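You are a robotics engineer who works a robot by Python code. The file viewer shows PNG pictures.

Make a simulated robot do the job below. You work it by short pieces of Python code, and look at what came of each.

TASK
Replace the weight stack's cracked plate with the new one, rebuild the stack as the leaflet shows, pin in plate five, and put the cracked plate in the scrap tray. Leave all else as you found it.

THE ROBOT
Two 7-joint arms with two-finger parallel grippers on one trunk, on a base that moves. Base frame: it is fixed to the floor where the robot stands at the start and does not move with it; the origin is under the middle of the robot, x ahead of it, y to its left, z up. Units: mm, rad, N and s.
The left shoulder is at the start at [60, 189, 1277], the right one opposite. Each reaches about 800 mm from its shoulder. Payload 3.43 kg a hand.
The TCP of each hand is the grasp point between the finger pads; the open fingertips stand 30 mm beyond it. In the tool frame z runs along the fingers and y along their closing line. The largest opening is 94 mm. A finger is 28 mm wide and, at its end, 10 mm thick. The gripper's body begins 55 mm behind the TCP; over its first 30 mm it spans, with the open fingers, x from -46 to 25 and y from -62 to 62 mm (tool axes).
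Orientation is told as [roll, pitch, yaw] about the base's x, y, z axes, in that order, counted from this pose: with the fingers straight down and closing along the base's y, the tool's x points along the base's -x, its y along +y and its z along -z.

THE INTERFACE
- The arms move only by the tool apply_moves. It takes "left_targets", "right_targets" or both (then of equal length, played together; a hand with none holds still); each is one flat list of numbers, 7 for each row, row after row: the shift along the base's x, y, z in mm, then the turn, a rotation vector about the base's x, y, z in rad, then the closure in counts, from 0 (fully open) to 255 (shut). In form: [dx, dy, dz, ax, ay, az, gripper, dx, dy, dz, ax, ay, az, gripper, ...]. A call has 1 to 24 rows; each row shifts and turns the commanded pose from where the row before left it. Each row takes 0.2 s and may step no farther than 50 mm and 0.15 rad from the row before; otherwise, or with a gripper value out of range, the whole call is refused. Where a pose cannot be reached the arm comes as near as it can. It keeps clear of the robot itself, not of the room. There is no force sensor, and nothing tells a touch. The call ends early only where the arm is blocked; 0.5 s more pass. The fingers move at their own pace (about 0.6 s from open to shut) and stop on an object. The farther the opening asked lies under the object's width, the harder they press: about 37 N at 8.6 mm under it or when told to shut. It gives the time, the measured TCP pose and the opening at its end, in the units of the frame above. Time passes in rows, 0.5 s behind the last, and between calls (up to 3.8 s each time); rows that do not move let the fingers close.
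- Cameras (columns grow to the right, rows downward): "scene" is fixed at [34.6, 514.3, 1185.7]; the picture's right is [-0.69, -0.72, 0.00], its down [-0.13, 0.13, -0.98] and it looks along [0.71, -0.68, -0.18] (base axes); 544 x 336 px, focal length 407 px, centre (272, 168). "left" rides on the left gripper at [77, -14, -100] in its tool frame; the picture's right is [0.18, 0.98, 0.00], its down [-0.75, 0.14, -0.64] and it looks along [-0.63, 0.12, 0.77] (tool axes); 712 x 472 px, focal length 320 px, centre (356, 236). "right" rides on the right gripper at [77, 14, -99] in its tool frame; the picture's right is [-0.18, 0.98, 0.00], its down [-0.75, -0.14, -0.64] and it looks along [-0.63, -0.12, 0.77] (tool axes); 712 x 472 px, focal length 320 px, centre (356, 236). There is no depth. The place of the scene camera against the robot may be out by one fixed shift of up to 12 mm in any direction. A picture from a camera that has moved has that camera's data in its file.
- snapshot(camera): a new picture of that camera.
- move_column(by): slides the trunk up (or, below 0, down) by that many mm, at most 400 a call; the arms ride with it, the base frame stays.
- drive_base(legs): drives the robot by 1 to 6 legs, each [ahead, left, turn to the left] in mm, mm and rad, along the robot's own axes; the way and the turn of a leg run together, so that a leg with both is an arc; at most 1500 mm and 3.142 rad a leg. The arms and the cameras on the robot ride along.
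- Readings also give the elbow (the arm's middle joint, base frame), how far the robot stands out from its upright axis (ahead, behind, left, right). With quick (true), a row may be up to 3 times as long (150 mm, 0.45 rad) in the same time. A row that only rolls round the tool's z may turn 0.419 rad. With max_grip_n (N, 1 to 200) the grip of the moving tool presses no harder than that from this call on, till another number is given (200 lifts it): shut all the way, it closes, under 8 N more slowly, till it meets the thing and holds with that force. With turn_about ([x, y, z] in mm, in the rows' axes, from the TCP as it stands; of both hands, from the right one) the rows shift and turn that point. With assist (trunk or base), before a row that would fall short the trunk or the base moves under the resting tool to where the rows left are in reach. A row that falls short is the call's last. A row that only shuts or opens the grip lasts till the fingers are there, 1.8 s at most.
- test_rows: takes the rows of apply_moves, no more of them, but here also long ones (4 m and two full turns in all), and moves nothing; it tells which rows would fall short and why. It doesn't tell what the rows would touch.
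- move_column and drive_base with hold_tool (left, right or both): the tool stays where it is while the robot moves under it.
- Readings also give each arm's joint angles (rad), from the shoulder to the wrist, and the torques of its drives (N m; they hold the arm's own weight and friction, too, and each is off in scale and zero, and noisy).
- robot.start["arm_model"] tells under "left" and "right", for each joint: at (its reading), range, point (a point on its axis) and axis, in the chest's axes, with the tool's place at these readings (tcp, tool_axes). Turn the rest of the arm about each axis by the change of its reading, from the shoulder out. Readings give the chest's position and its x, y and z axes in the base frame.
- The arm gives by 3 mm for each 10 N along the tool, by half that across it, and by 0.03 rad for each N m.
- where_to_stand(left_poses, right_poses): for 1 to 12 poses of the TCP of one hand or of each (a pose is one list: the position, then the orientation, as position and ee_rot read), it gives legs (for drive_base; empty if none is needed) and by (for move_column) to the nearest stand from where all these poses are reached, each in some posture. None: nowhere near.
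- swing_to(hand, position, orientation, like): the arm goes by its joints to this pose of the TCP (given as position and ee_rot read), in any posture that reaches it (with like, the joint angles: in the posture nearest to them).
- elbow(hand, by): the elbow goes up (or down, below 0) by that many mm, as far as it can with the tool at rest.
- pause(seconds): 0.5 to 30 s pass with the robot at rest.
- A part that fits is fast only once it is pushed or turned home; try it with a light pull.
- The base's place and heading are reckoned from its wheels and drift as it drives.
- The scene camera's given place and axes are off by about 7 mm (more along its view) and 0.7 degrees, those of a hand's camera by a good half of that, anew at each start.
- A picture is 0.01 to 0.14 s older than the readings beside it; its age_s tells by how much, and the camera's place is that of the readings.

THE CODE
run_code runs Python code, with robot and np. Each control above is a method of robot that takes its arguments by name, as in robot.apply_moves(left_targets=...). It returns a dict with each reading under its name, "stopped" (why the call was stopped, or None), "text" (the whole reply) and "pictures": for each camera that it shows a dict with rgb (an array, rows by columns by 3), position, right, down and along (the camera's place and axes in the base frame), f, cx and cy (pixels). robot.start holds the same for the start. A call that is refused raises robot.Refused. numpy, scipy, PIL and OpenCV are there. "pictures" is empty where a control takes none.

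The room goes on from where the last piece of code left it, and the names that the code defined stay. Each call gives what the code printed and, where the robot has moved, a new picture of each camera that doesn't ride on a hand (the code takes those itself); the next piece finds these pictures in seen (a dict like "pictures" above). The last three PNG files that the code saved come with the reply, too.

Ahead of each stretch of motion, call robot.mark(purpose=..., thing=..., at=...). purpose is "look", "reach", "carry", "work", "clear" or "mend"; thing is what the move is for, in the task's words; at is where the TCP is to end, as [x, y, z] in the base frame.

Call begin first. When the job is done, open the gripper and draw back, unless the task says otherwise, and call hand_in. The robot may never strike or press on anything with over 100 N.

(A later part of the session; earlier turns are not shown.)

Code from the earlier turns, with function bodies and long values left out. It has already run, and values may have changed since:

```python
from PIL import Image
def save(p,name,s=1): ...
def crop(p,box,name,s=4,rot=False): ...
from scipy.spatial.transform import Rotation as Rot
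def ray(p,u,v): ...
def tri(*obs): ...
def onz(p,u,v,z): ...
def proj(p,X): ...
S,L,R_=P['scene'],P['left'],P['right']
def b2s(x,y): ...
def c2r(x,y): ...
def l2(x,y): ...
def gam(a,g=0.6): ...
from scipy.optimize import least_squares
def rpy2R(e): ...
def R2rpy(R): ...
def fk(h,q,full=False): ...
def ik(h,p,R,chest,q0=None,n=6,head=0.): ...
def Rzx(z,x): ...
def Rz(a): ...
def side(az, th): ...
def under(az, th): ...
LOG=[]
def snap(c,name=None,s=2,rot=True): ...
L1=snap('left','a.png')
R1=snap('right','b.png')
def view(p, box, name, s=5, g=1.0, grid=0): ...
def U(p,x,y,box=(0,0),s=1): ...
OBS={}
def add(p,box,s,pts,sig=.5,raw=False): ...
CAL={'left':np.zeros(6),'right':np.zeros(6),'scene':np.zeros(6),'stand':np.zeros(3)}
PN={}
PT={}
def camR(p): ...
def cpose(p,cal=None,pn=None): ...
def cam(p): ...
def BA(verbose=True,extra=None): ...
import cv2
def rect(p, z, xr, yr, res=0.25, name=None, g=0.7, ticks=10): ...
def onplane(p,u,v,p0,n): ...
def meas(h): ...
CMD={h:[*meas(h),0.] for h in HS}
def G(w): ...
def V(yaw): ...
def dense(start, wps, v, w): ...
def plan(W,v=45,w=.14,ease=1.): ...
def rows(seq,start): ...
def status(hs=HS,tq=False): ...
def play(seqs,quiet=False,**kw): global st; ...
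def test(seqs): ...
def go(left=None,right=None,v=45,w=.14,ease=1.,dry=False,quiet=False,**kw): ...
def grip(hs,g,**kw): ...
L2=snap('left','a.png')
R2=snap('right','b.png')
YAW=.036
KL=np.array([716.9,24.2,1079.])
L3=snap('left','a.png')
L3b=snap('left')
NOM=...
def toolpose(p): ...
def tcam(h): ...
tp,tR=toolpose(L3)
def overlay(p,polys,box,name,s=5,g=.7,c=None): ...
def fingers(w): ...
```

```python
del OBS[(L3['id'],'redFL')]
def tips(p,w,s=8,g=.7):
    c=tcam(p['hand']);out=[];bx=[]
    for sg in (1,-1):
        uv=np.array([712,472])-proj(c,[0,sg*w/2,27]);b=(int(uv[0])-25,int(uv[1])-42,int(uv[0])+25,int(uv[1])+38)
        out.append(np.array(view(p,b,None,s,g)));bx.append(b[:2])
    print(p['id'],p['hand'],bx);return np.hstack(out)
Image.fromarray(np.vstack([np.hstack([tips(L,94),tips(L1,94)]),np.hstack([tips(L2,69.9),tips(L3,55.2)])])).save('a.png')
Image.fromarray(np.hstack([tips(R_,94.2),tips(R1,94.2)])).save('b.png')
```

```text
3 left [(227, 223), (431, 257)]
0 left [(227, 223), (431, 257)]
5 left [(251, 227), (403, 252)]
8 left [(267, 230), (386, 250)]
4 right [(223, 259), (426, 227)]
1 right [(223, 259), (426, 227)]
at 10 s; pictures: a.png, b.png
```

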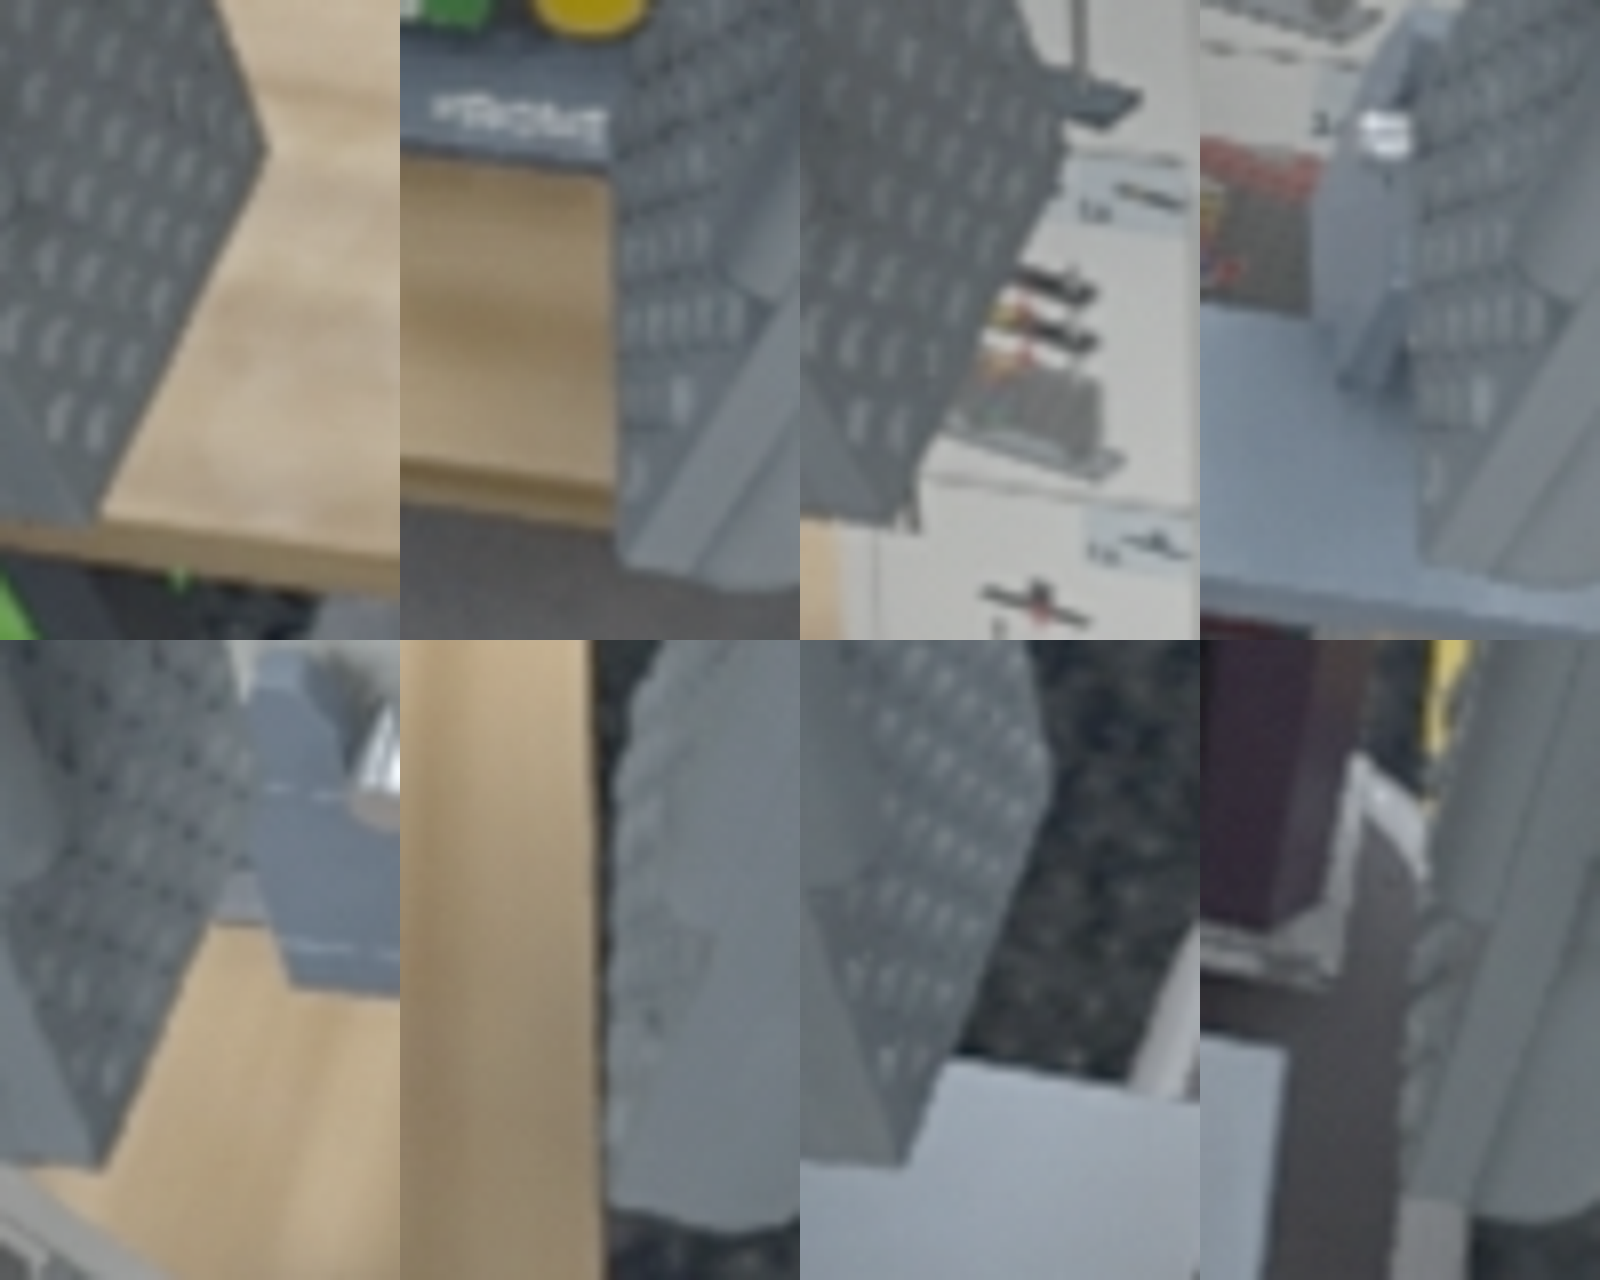

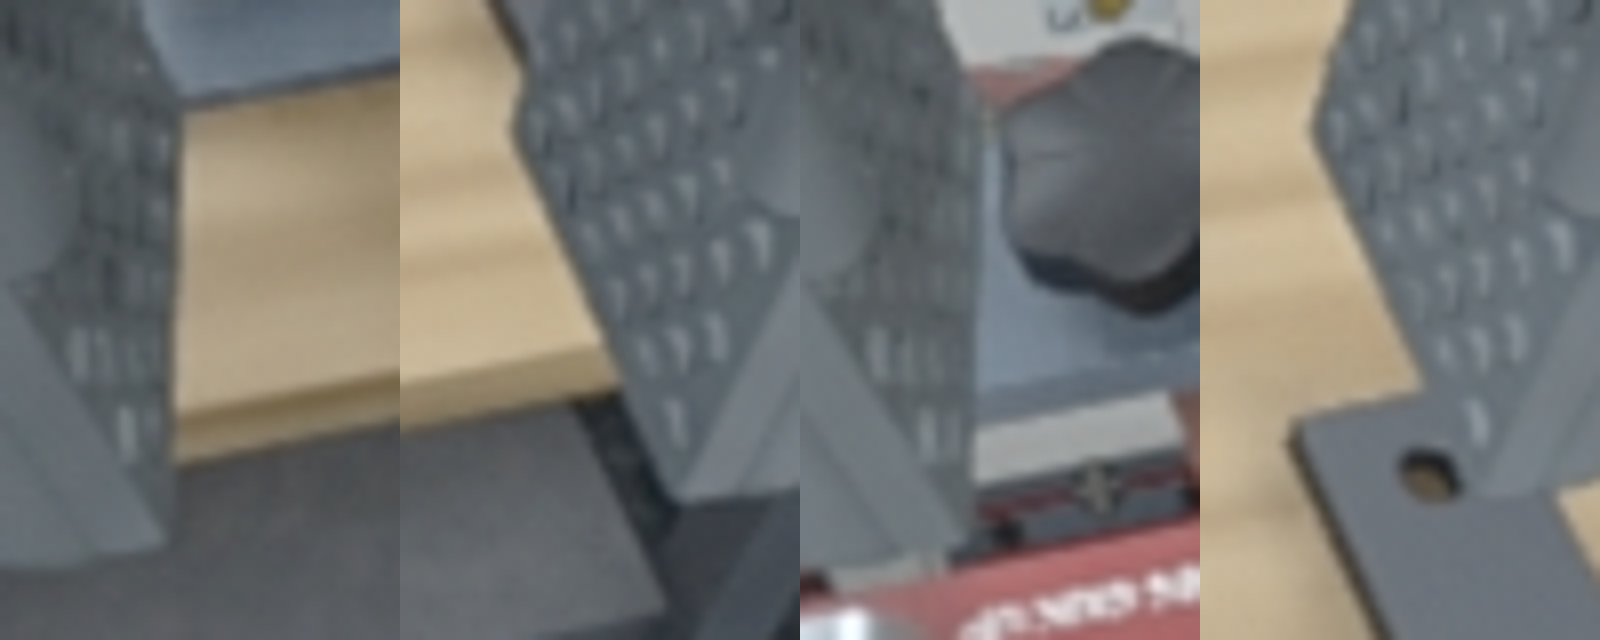

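```python
FT=[]
for h,w,sg,sx,box,xy,sig in [('left',94,1,-1,(227,223),(268,152),.4),('left',94,1,1,(227,223),(98,530),.5),('left',94,-1,1,(431,257),(218,565),.5),('left',94,-1,-1,(431,257),(208,165),1.5),
 ('left',69.9,1,1,(251,227),(106,532),.4),('left',69.9,-1,1,(403,252),(208,565),.5),('left',55.2,1,-1,(267,230),(255,135),.8),('left',55.2,1,1,(267,230),(107,528),.4),('left',55.2,-1,1,(386,250),(203,557),.5),
 ('right',94.2,1,-1,(223,259),(185,105),1.2),('right',94.2,1,1,(223,259),(171,545),.5),('right',94.2,-1,-1,(426,227),(111,128),.4),('right',94.2,-1,1,(426,227),(276,503),.4)]:
    FT.append((h,w,sg,sx,712-box[0]-xy[0]/8,472-box[1]-xy[1]/8,sig))
for h in NOM:
    u,_,vt=np.linalg.svd(NOM[h][1]);NOM[h]=(NOM[h][0],u@vt)
FP=np.array([13.,30.,0.])
def ftres(cal,fp):
    out=[]
    for h,w,sg,sx,u,v,sig in FT:
        t,Rm=NOM[h];c=cal[h];t=t+Rm@c[:3];Rm=Rm@Rot.from_rotvec(c[3:]).as_matrix()
        Y=(np.array([sx*fp[0],sg*(w/2+fp[2]),fp[1]])-t)@Rm
        out+=list((np.array([356,236])+319.7*Y[:2]/Y[2]-[u,v])/sig)
    return np.r_[out,(fp-[13.5,30,0])/[1,.7,.5]]
def BA(verbose=1,show=None):
    global FP
    cnt={}
    for i,n in OBS: cnt[n]=cnt.get(n,0)+1
    names=sorted(n for n in cnt if cnt[n]>=2);ids=sorted({i for i,n in OBS if n in names and LOG[i]['hand']!='scene'})
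    X0=np.array([PT[n] if n in PT else tri(*[(cam(LOG[i]),*OBS[(i,m)][:2]) for i,m in OBS if m==n])[0] for n in names])
    by={}
    for (i,n),o in OBS.items():
        if n in names: by.setdefault(i,[]).append((names.index(n),*o))
    by={i:np.array(v) for i,v in by.items()}
    sh=np.array([3,3,3,.006,.006,.006]);ss=np.array([8,8,8,.012,.012,.012]);sst=np.array([5,5,.005]);sp=np.array([.7,.7,.7,.0015,.0015,.0015]);m=21+6*len(ids)
    def un(x):
        cal={'left':x[:6]*sh,'right':x[6:12]*sh,'scene':x[12:18]*ss,'stand':x[18:21]*sst}
        pn={i:x[21+6*k:27+6*k]*sp for k,i in enumerate(ids)}
        return cal,pn,x[m:-3].reshape(-1,3),x[-3:]
    def f(x,rep=False):
        cal,pn,X,fp=un(x);out=[x[:m],ftres(cal,fp)]
        for i,a in by.items():
            p=LOG[i];o,Rc=cpose(p,cal,pn);Y=(X[a[:,0].astype(int)]-o)@Rc
            e=np.array([p['cx'],p['cy']])+p['f']*Y[:,:2]/Y[:,2:]-a[:,1:3]
            out.append((e/a[:,3:4]).ravel())
            if rep: print(i,p['hand'],'rms %.2f'%np.sqrt((e**2).mean()),[(names[int(k)],np.round(v,1).tolist()) for k,v in zip(a[:,0],e) if np.abs(v).max()>1.2],np.round(pn.get(i,0),4).tolist())
        return np.concatenate(out)
    x0=np.r_[CAL['left']/sh,CAL['right']/sh,CAL['scene']/ss,CAL['stand']/sst,np.concatenate([PN.get(i,np.zeros(6))/sp for i in ids]),X0.ravel(),FP]
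    s=least_squares(f,x0,loss='soft_l1',f_scale=2.,max_nfev=25)
    cal,pn,X,FP=un(s.x);CAL.update(cal);PN.update(pn);PT.update(dict(zip(names,X)))
    if verbose:
        f(s.x,True);sd=np.sqrt(np.diag(np.linalg.inv(s.jac.T@s.jac)))
        for k,v in cal.items(): print(k,np.round(v,4).tolist())
        print('finger',np.round(FP,2).tolist(),ftres(cal,FP))
        for k,n in enumerate(names):
            if show is None or n in show: print(n,X[k],sd[m+3*k:][:3])
BA()
tp,tR=toolpose(L3);print('knob in tool',tR.T@(PT['kL']-tp),tp)
```

```text
0 left rms 0.22 [] [-0.0147, -0.5673, -0.2156, 0.0004, 0.0003, -0.0001]
1 right rms 0.31 [] [0.2814, 0.5583, 0.243, -0.0008, 0.0004, -0.0003]
2 scene rms 0.34 [('n2', [-1.3, -0.0])] 0
4 right rms 0.28 [] [-0.3386, 0.017, 0.1818, 0.0001, -0.0007, 0.0]
3 left rms 0.46 [('redFL', [0.0, -1.2])] [0.4233, 0.0026, -0.1451, 0.0002, 0.0002, 0.0001]
5 left rms 0.38 [] [0.2529, 0.6268, 0.1014, -0.0003, -0.0001, 0.0005]
8 left rms 0.38 [] [-0.4544, -0.0288, 0.359, -0.0, -0.0006, 0.0003]
left [-1.5227, -1.2844, 5.2866, 0.0076, -0.008, -0.0039]
right [-1.0101, -1.4913, 1.6186, 0.0011, -0.0053, 0.0]
scene [0.6512, -5.0549, -0.0837, 0.0035, -0.0001, 0.0038]
stand [-5.6847, 1.7978, -0.0025]
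finger [13.59, 29.7, 0.77] [-1.4  0.4  1.7  0.1 -0.6  0.1 -0.3  3.4 -0.3 -0.5  0.3  0.5  0.1 -1.1 -0.1 -1.3  0.7  0.7  0.1 -0.7  0.4  0.5  0.4 -1.4 -0.8  0.6  0.1 -0.4  1.5]
barBL [ 733.5   47.8 1058.4] [0.5 0.5 1.2]
barBR [ 740.3 -152.1 1057.8] [0.6 0.7 1.2]
barFL [ 697.5   47.  1059. ] [0.5 0.5 1.2]
barFR [ 705.2 -152.9 1058.2] [0.7 0.7 1.3]
barhole [ 718.7  -51.9 1059.2] [0.6 0.6 1.2]
botBL [744.1  48.2 774.5] [0.8 0.8 4.3]
botFL [687.2  46.2 774.7] [0.7 0.7 2.4]
botFR [ 694.4 -152.6  775. ] [0.9 1.  2.5]
bushL [717.1  23.  926.2] [0.6 0.6 1.6]
bushR [ 721.2 -127.3  927.3] [0.9 0.8 1.8]
hp1 [ 855.9 -243.9  741.2] [3.6 1.7 5.7]
hp3 [ 989.6 -239.9  745.1] [5.8 1.9 6.8]
kL [ 715.8   22.6 1076.5] [0.5 0.5 1.1]
kR [ 721.2 -127.4 1075.7] [0.6 0.6 1.2]
lab1 [ 754.9 -435.   752.3] [1.2 2.3 2.9]
lab2 [ 756.7 -482.1  754.3] [1.3 2.6 3.1]
lab3 [ 712.4 -485.6  752.2] [1.2 2.6 3. ]
lab4 [ 709.6 -438.3  750.7] [1.1 2.3 3. ]
n1 [ 869.4 -425.5  751.8] [2.  2.5 3.4]
n2 [ 872.7 -483.5  750.9] [2.1 3.  3.4]
n3 [ 673.5 -490.9  751.7] [1.2 2.5 2.9]
n4 [ 670.6 -432.9  753.2] [1.1 2.3 2.9]
nh_far [ 846.4 -453.7  752.7] [1.8 2.6 3.2]
nh_near [ 696.3 -461.4  752.1] [1.1 2.3 2.8]
ph [ 787.1 -276.2  797. ] [1.  1.4 2.4]
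redBL [744.4  48.5 917.8] [0.6 0.6 1.7]
redBR [ 750.8 -151.7  918.6] [0.7 0.9 1.7]
redFL [686.7  46.5 919.2] [0.6 0.6 1.7]
redFR [ 693.7 -152.9  918.3] [0.7 0.8 1.7]
sBL [755.   61.7 751. ] [0.8 0.8 2.6]
sBR [ 763.  -163.7  751.2] [0.9 1.1 2.7]
sFL [674.9  59.  751.4] [0.7 0.7 2.4]
sFR [ 682.7 -166.5  751.2] [0.9 1.1 2.5]
tabFR [ 597.9 -600.   736. ] [1.3 3.6 3.5]
knob in tool [ 0.2  1.4 54.5] [ 715.8   24.2 1131. ]
at 10 s; pictures: none, as the robot has not moved
```

```python
go(left=[dict(p=CMD['left'][0]+[0,-1.5,-38])],v=18,quiet=True)
grip('left',255)
L4=snap('left','a.png');S4=snap('scene');view(S4,(185,90,295,200),'b.png',9,.7)
```

```text
left p [ 714.4   23.9 1092.1] err [-3.5  1.2 -0.9] rerr [-0.002, -0.001, 0.004] w 32.0 q [-0.32, 0.48, 0.24, 1.88, 0.0, 0.53, -2.78] tq [-0.84, -7.34, -6.26, -4.79, 0.12, 0.04, -0.05]
clock 11.9 chest [302.2, -47.0, 1277.2]
at 12 s; pictures: scene, a.png, b.png
```

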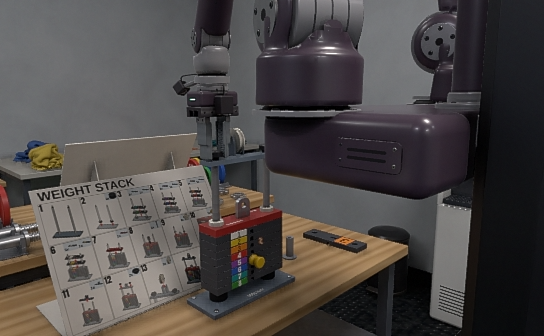

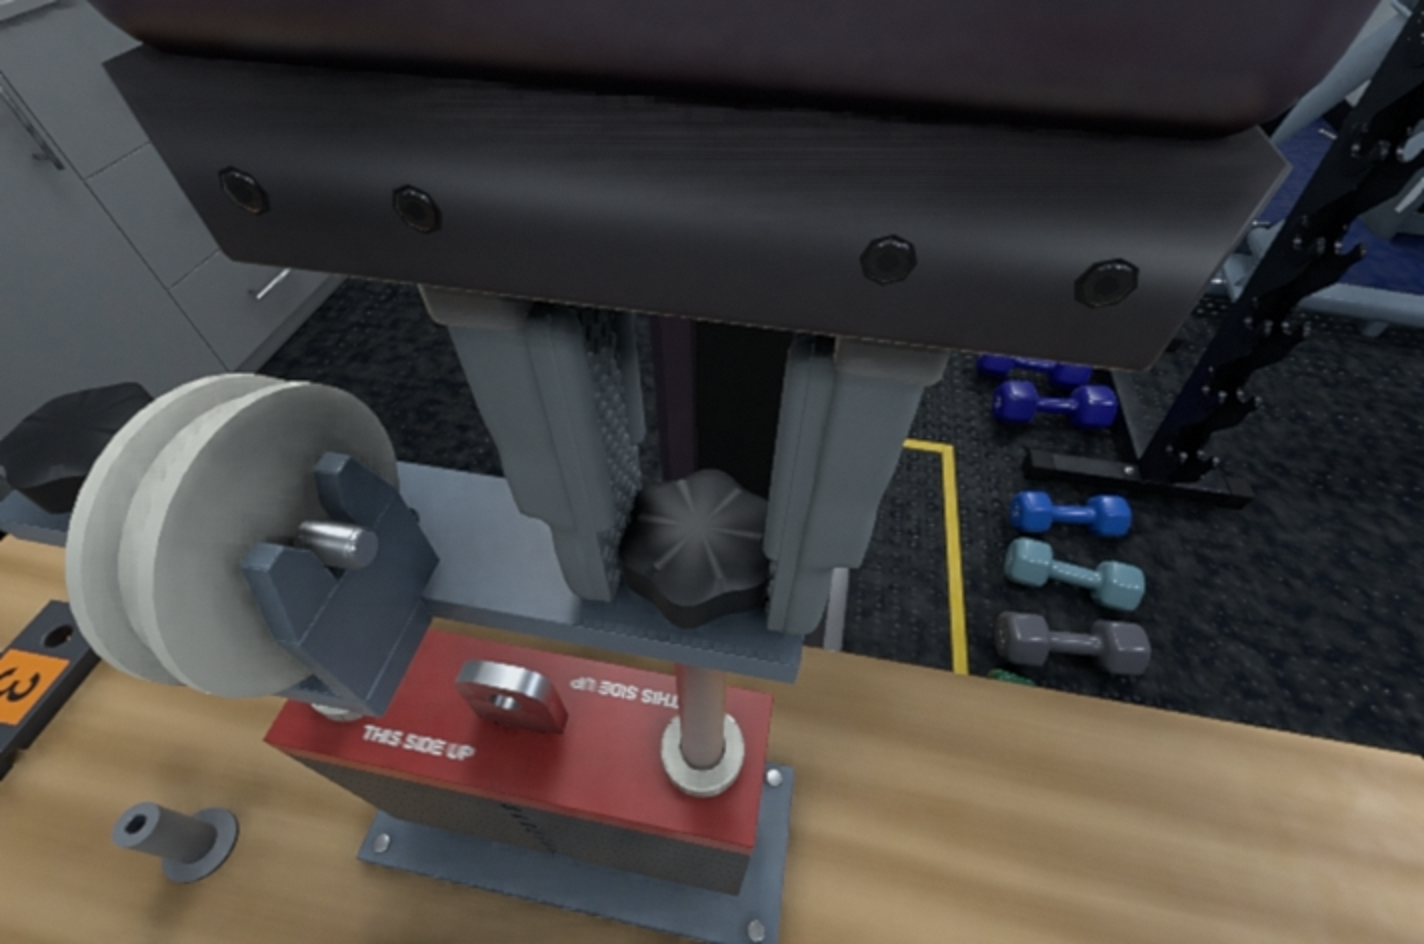

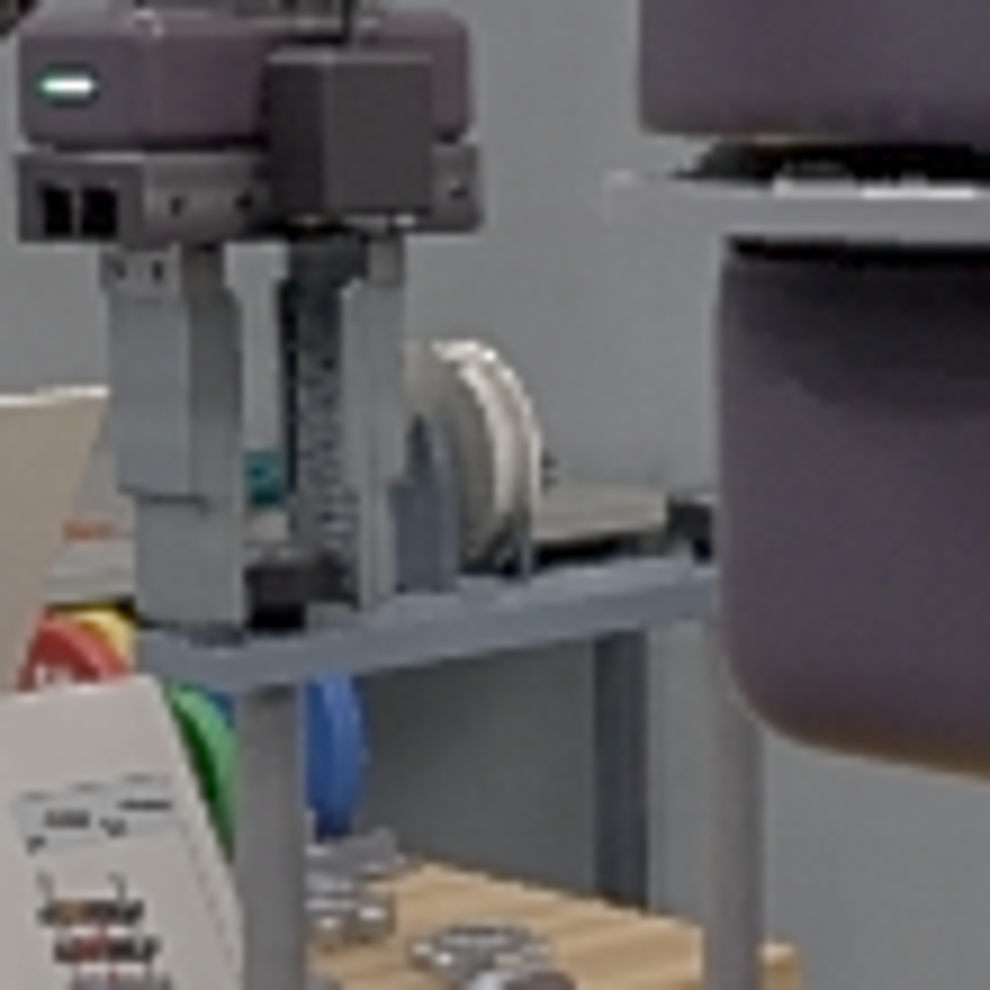

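```python
def roll(h,ang,step=.35,dz=0,**kw):
    n=int(np.ceil(abs(ang)/step))+1;wts=np.ones(n);wts[0]=wts[-1]=.5;a=np.cumsum(wts)/wts.sum()
    p,R,g=CMD[h];play({h:[[p+[0,0,dz*x],Rz(ang*x)@R,g] for x in a]},**kw)
robot.mark(purpose="work",thing="left knob",at=[715.8,22.6,1093])
roll('left',np.pi,step=.3)
L5=snap('left','a.png');S5=snap('scene');view(S5,(185,90,295,200),'b.png',9,.7)
print(toolpose(L4)[0],toolpose(L5)[0])
```

```text
left p [ 717.1   23.9 1094.4] err [-0.8  1.2  1.4] rerr [0.002, -0.002, 0.004] w 32.0 q [-0.32, 0.46, 0.28, 1.86, -0.0, 0.54, 0.37] tq [-1.68, -6.53, -4.85, -2.11, 0.4, 1.02, 0.03]
clock 14.7 chest [304.6, -47.6, 1276.6]
[ 715.6   23.6 1093.5] [ 717.    23.1 1093.3]
at 15 s; pictures: scene, a.png, b.png
```

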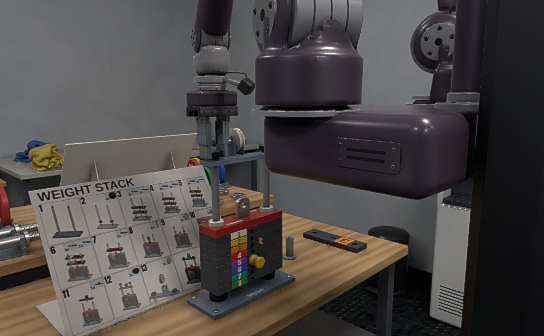

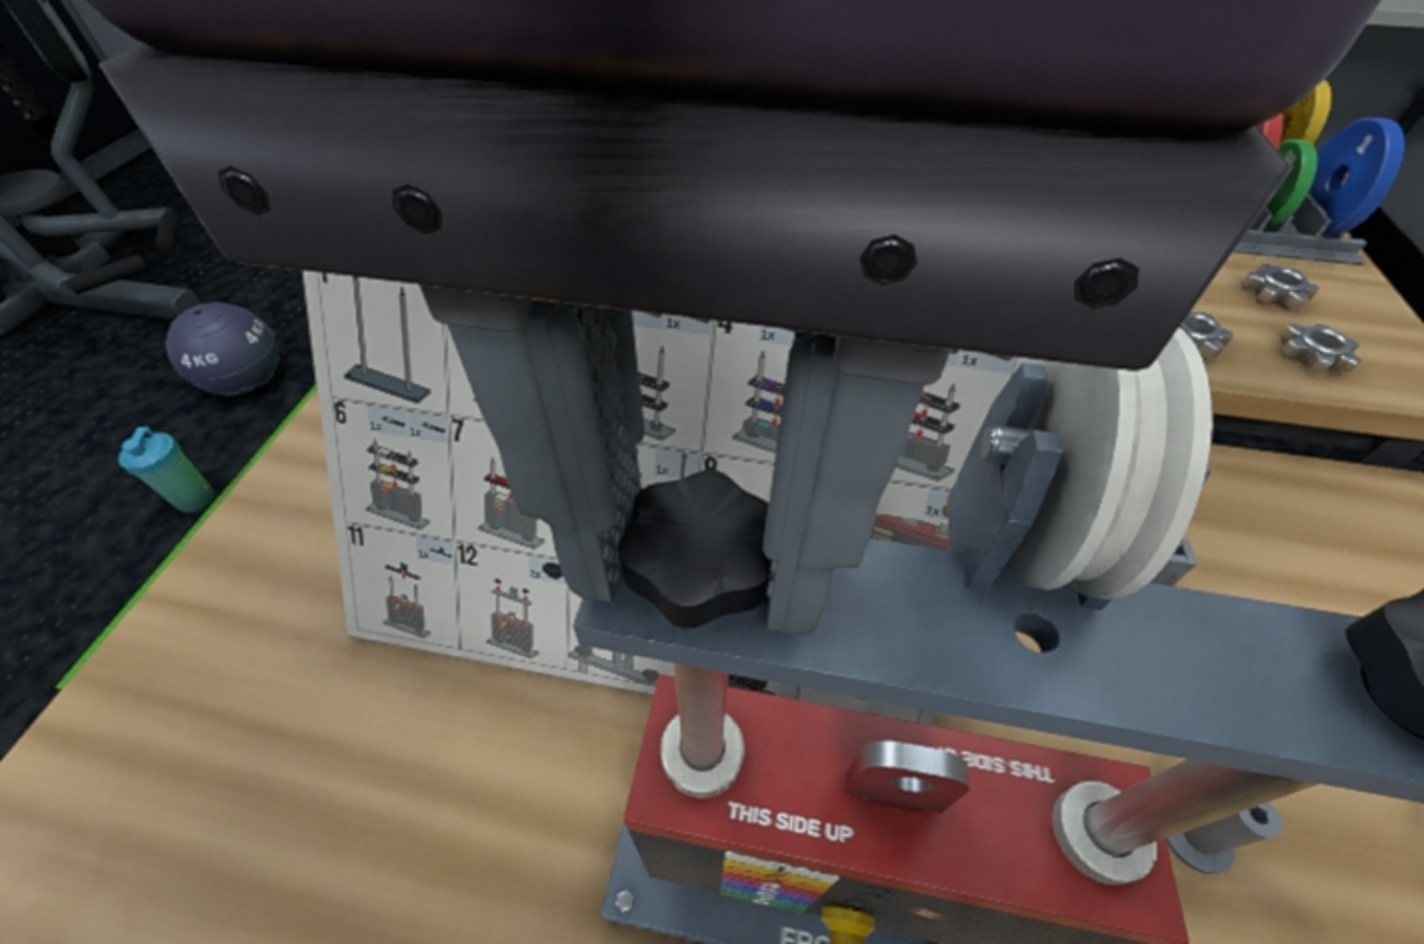

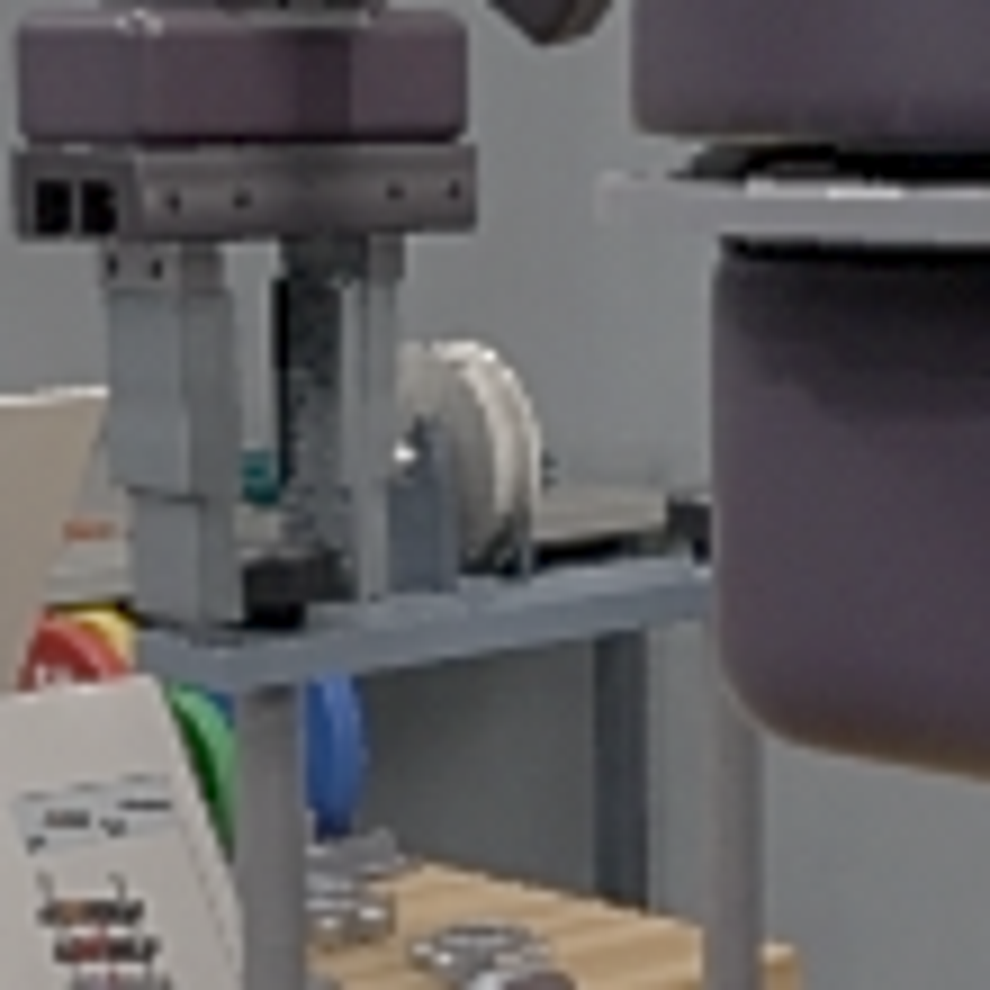

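```python
TQ=[]
def rollz(h,ang,dz,step=.35,dxy=(0,0),**kw):
    # pure rolls, with one short row in the middle that also shifts
    n=int(np.ceil((abs(ang)-.14)/step))+2;wts=np.ones(n)*step;wts[0]=wts[-1]=step/2;k=n//2;wts[k]=0;wts*=(abs(ang)-.14)/wts.sum();wts[k]=.14;a=np.cumsum(wts)*np.sign(ang)
    p,R,g=CMD[h];play({h:[[p+(np.array([*dxy,dz]) if i>=k else 0),Rz(x)@R,g] for i,x in enumerate(a)]},**kw)
rollz('left',2.56,3.)
L6=snap('left','a.png');S6=snap('scene');view(S6,(185,90,295,200),'b.png',9,.7)
print(toolpose(L6)[0])
```

```text
left p [ 716.    24.5 1094.2] err [-1.9  1.8 -1.8] rerr [-0.002, 0.002, -0.002] w 32.0 q [-0.32, 0.45, 0.3, 1.85, 0.0, 0.55, 2.92] tq [-0.81, -8.39, -7.06, -5.13, 0.16, 0.62, -0.02]
clock 16.9 chest [303.7, -47.8, 1279.2]
[ 716.8   22.6 1094.2]
at 17 s; pictures: scene, a.png, b.png
```

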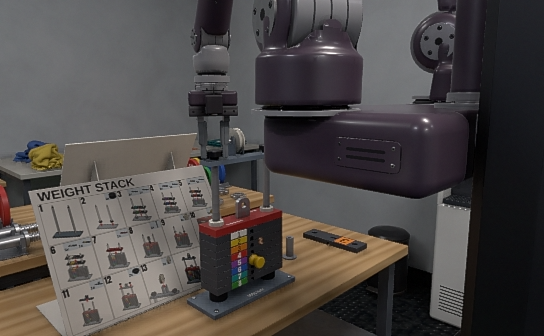

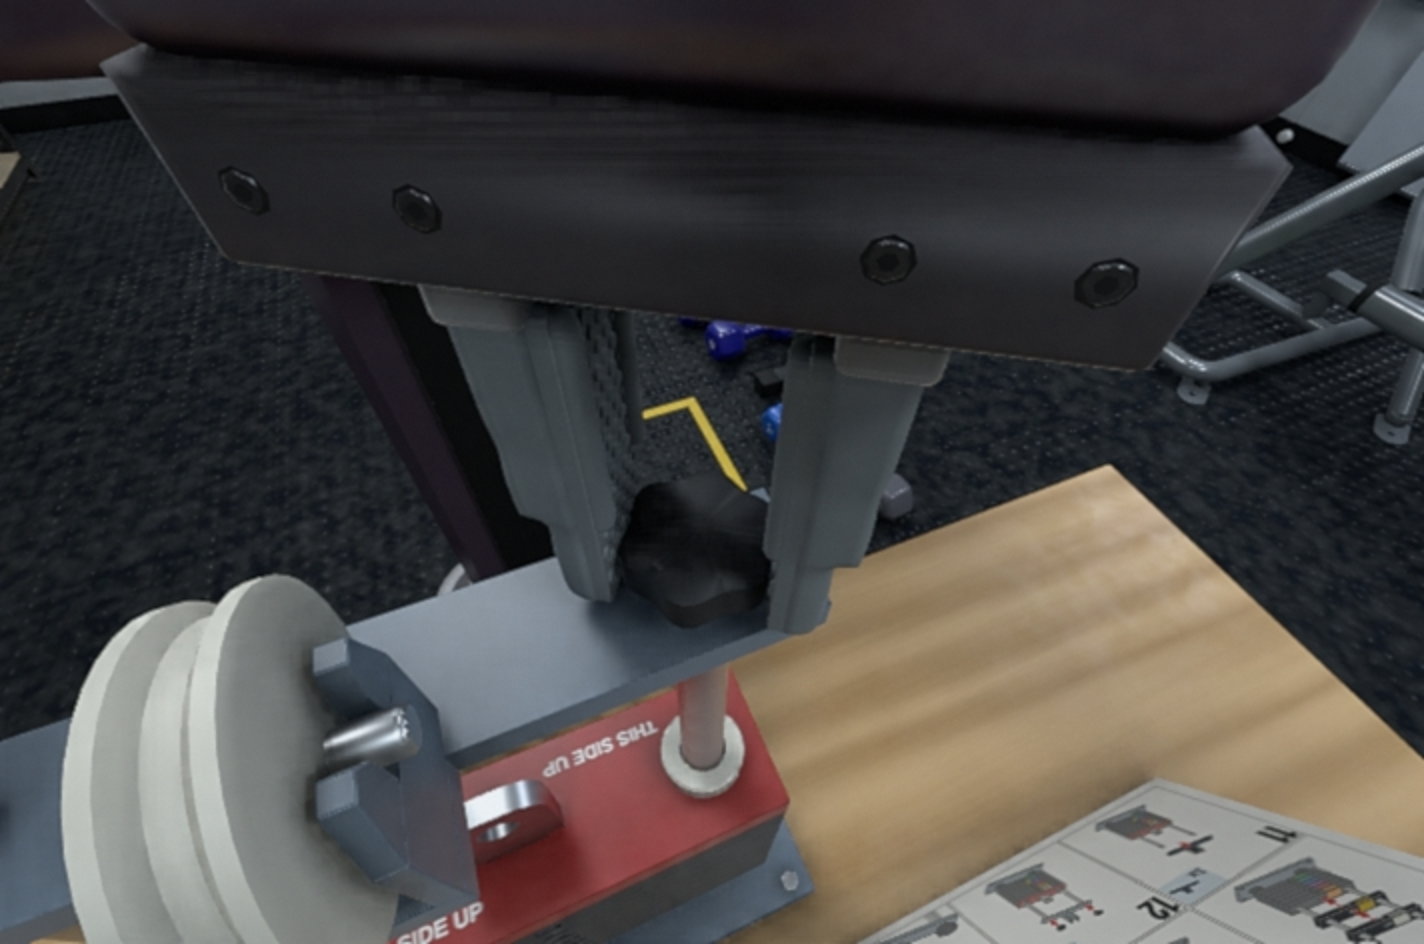

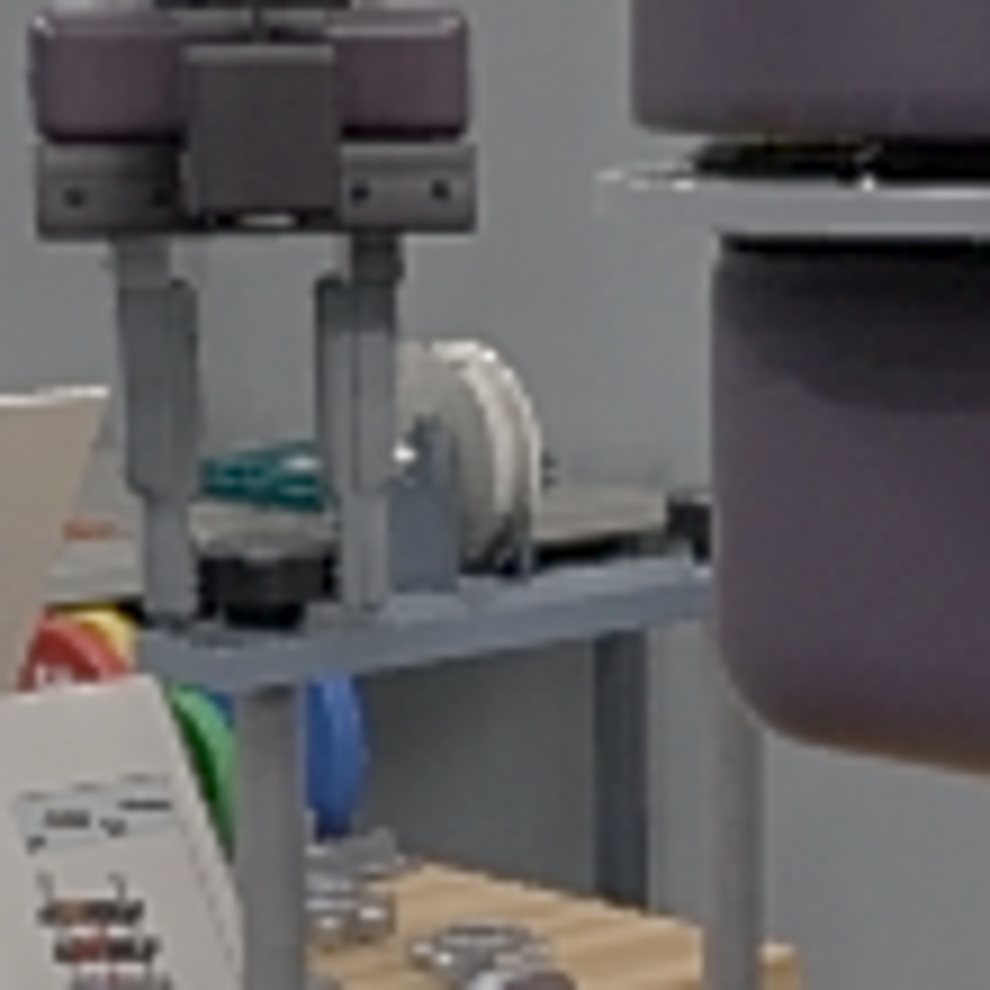

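```python
def shift2(a,b,box):
    # picture shift of b against a within box (raw pixels), subpixel
    A=cv2.cvtColor(a['rgb'],cv2.COLOR_RGB2GRAY).astype(np.float32);B=cv2.cvtColor(b['rgb'],cv2.COLOR_RGB2GRAY).astype(np.float32)
    T=A[box[1]:box[3],box[0]:box[2]];m=20;x0=max(box[0]-m,0);y0=max(box[1]-m,0)
    r=cv2.matchTemplate(B[y0:box[3]+m,x0:box[2]+m],T,cv2.TM_CCOEFF_NORMED);_,mx,_,l=cv2.minMaxLoc(r)
    W=np.array([[1,0,l[0]+x0],[0,1,l[1]+y0]],np.float32)
    cc,W=cv2.findTransformECC(T,B,W,cv2.MOTION_TRANSLATION,(3,60,1e-5),None,3)
    return np.array([W[0,2]-box[0],W[1,2]-box[1]]),cc
def rollseq(c,ang,step=.41):
    n=int(np.ceil(abs(ang)/step))+1;w=np.ones(n);w[0]=w[-1]=.5;a=np.cumsum(w)/w.sum()
    return [[c[0],Rz(ang*x)@c[1],c[2]] for x in a]
def stroke(h,ang,d_regrip,d_turn,wopen=45,step=.41):
    p,R,g=CMD[h];q=[[p,R,G(wopen)]];p=p+d_regrip;q.append([p,Rz(-np.sign(ang)*.13)@R,G(wopen)])
    q+=rollseq(q[-1],-(ang-np.sign(ang)*.13));q.append(list(q[-1]));q.append([q[-1][0],q[-1][1],255])
    play({h:q},quiet=True)
    p,R,g=CMD[h];q=[[p+d_turn,Rz(np.sign(ang)*.13)@R,255]];q+=rollseq(q[-1],ang-np.sign(ang)*.13,step)
    play({h:q})
stroke('left',5*np.pi/3,np.array([.6,0,-1.8]),np.array([0,0,3.5]))
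L7=snap('left','a.png');S7=snap('scene');view(S7,(185,90,295,200),'b.png',9,.7)
print(toolpose(L7)[0],shift2(S6,S7,(188,90,240,118)),shift2(S6,S7,(205,149,224,156)))
```

```text
left p [ 715.3   23.7 1095.6] err [-3.2  1.  -2.1] rerr [0.005, 0.0, -0.0] w 32.0 q [-0.32, 0.44, 0.31, 1.84, -0.01, 0.55, 2.93] tq [-0.71, -9.09, -7.46, -6.06, 0.15, 0.1, 0.01]
clock 25.1 chest [303.3, -47.8, 1278.8]
[ 715.3   23.  1094.8] (array([ 0.4, -0.4], dtype=float32), 0.9724583648494868) (array([-0.2, -0.6], dtype=float32), 0.9894271824616092)
at 25 s; pictures: scene, a.png, b.png
```

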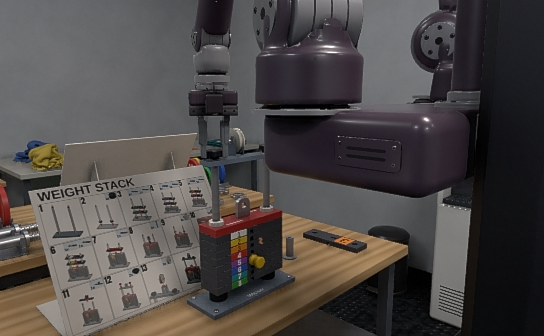

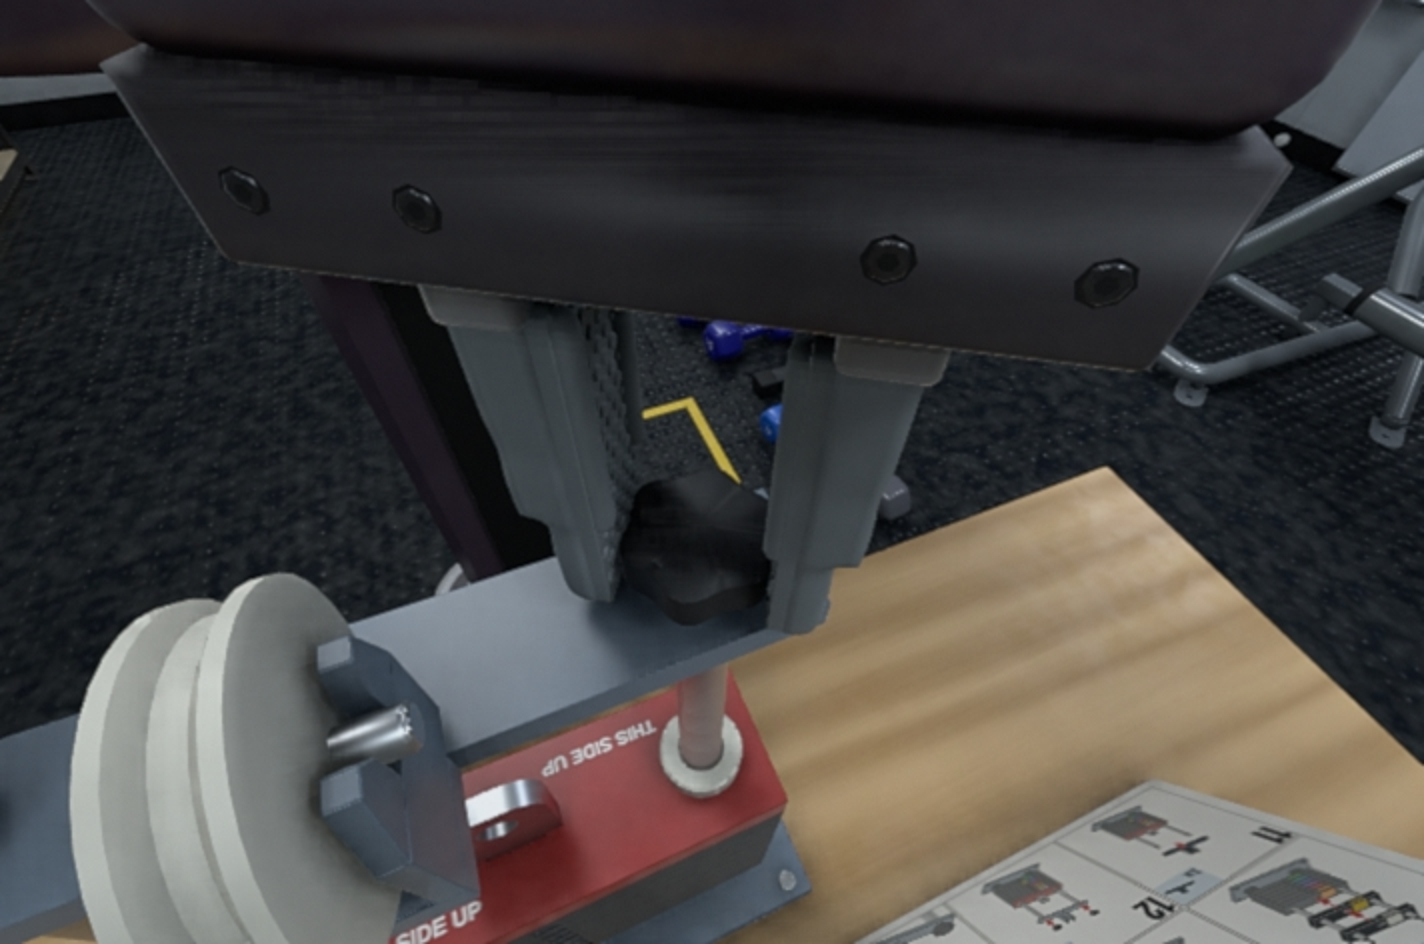

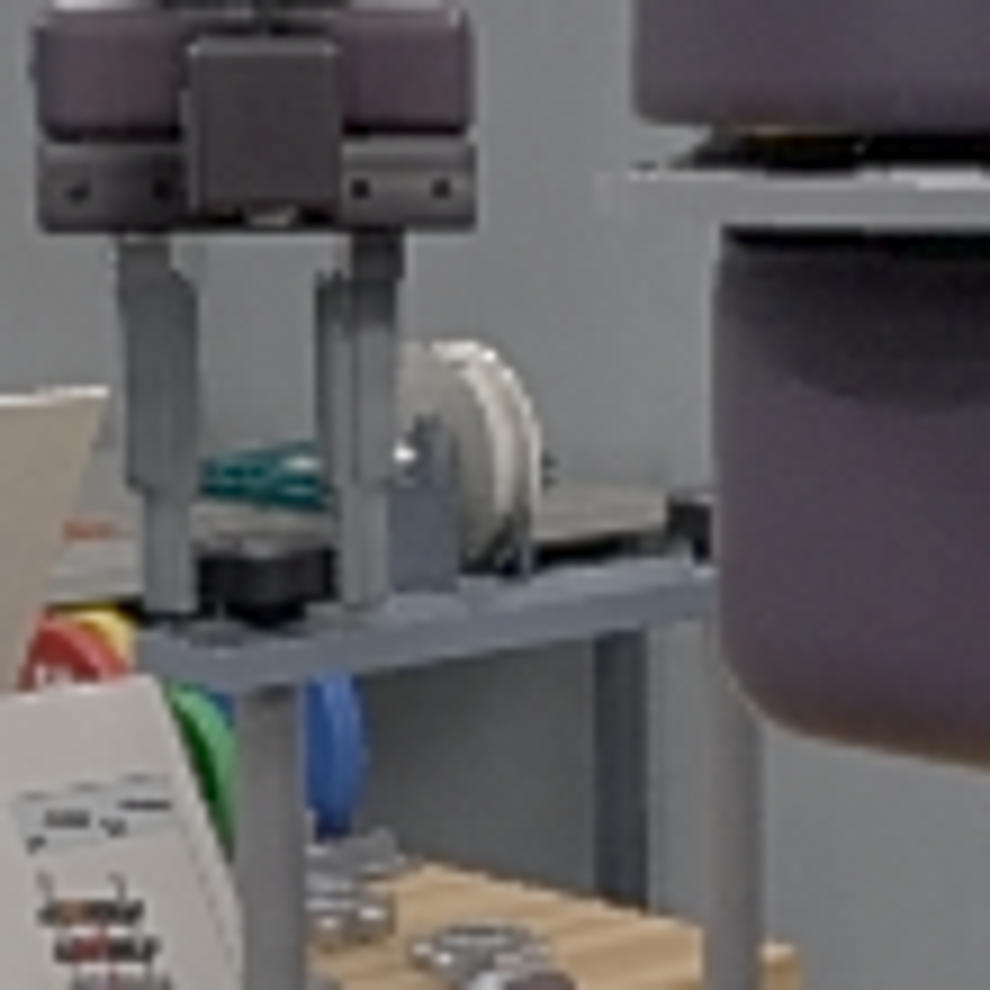

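```python
stroke('left',5*np.pi/3,np.array([0,0,-2.2]),np.array([0,0,3.5]))
L8=snap('left');S8=snap('scene');view(S8,(185,90,295,200),'b.png',9,.7)
print(toolpose(L8)[0],shift2(S7,S8,(188,90,240,118)),shift2(S7,S8,(205,149,224,156)))
```

```text
left p [ 715.6   24.4 1095.7] err [-2.9  1.7 -3.3] rerr [-0.001, 0.001, -0.0] w 32.0 q [-0.32, 0.4, 0.39, 1.79, 0.0, 0.56, 2.91] tq [-0.57, -8.64, -7.88, -6.58, 0.01, -0.1, 0.02]
clock 32.9 chest [303.6, -47.6, 1279.4]
[ 717.    22.8 1097.1] (array([-0.2, -0.7], dtype=float32), 0.9701731241328915) (array([ 0.1, -0.8], dtype=float32), 0.986775217967198)
at 33 s; pictures: scene, b.png
```

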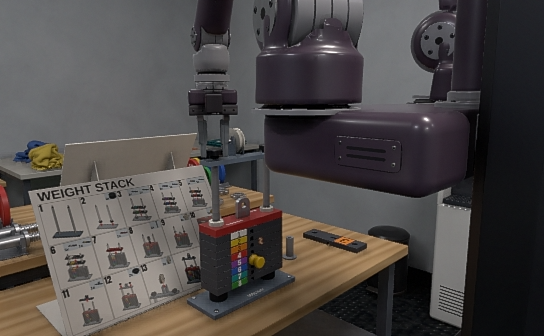

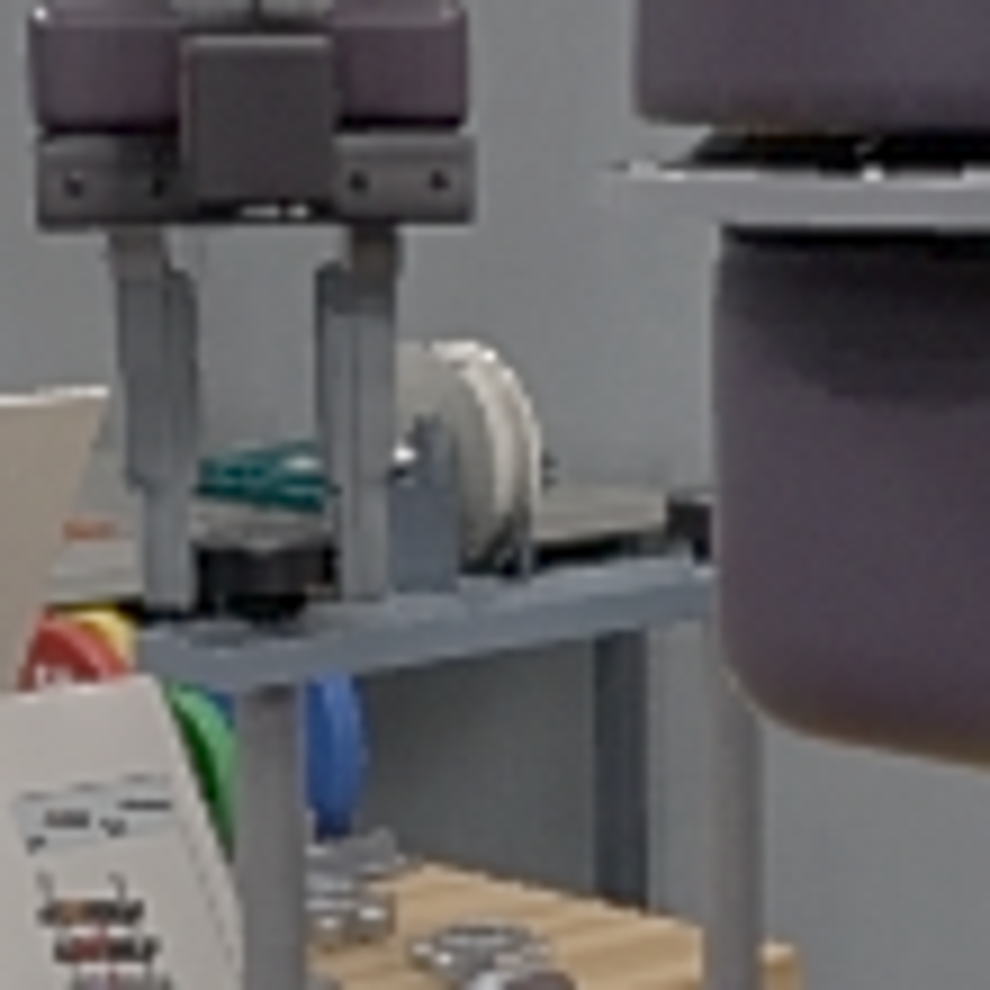

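```python
stroke('left',5*np.pi/3,np.array([0,0,-2.2]),np.array([0,0,3.5]))
L9=snap('left');S9=snap('scene');view(S9,(185,90,295,200),'b.png',9,.7)
print(toolpose(L9)[0],shift2(S8,S9,(188,90,240,118)),shift2(S8,S9,(205,148,224,155)))
```

```text
left p [ 715.3   24.7 1098.5] err [-3.2  2.  -1.8] rerr [0.002, 0.001, -0.003] w 32.0 q [-0.32, 0.39, 0.4, 1.78, -0.0, 0.57, 2.92] tq [-1.41, -8.76, -8.4, -7.29, 0.08, -0.26, -0.01]
clock 40.9 chest [302.6, -46.8, 1279.0]
[ 716.2   23.9 1097.3] (array([ 0.2, -0.7], dtype=float32), 0.9838798628112817) (array([-0. , -0.4], dtype=float32), 0.9831179517929074)
at 41 s; pictures: scene, b.png
```

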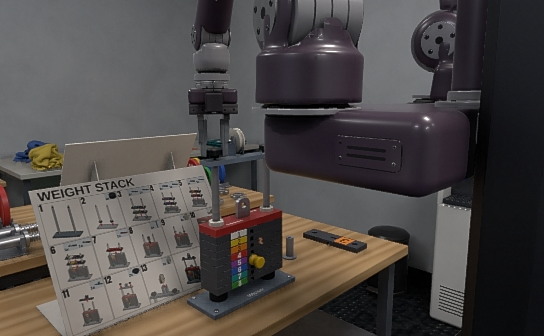

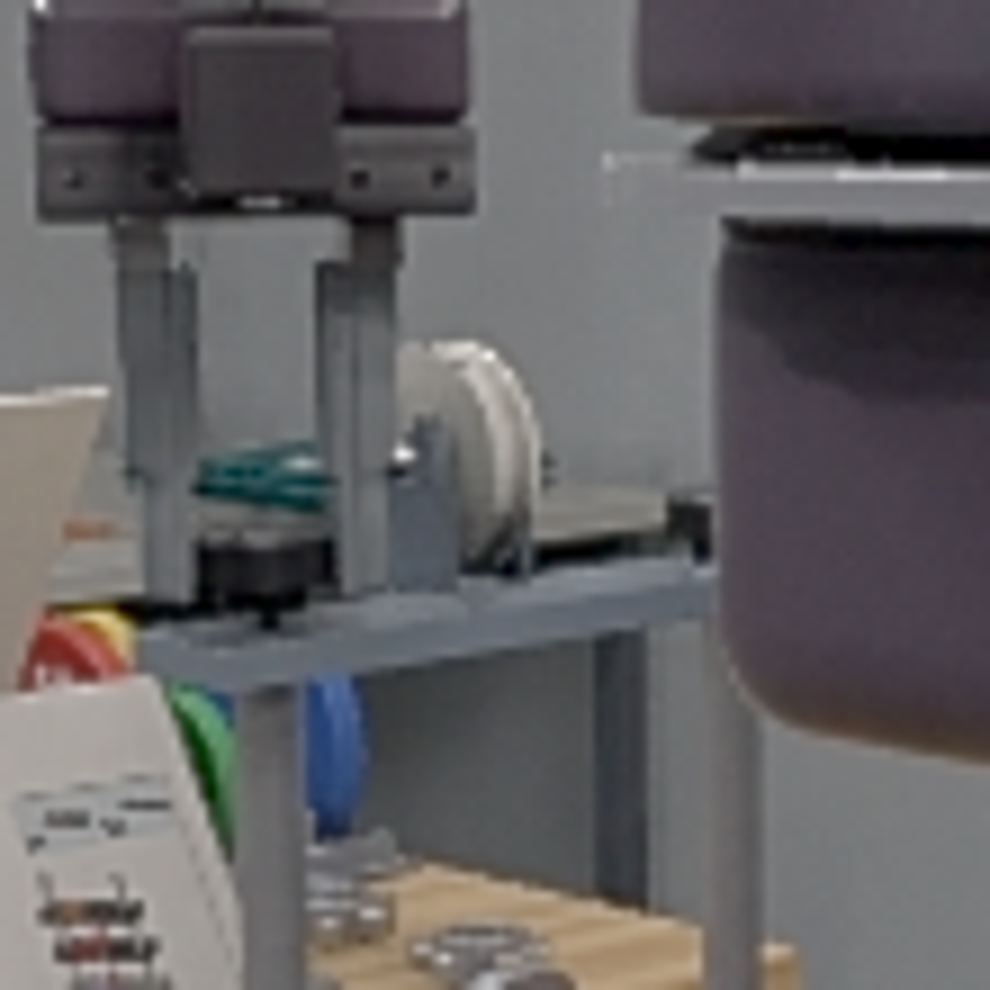

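```python
stroke('left',5*np.pi/3,np.array([0,0,-2.2]),np.array([0,0,3.5]))
L10=snap('left');S10=snap('scene');view(S10,(185,90,295,200),'b.png',9,.7)
print(toolpose(L10)[0],shift2(S9,S10,(188,90,240,118)),shift2(S9,S10,(205,148,224,155)))
```

```text
left p [ 715.1   24.8 1100.8] err [-3.4  2.1 -0.8] rerr [0.001, 0.001, 0.003] w 32.0 q [-0.32, 0.38, 0.41, 1.78, 0.0, 0.58, 2.92] tq [0.25, -7.53, -6.34, -4.77, 0.07, -0.15, -0.12]
clock 48.9 chest [302.1, -48.2, 1280.5]
[ 715.2   22.3 1100.5] (array([ 0.3, -1.8], dtype=float32), 0.9812264070838767) (array([ 0.1, -1.8], dtype=float32), 0.952888478520181)
at 49 s; pictures: scene, b.png
```

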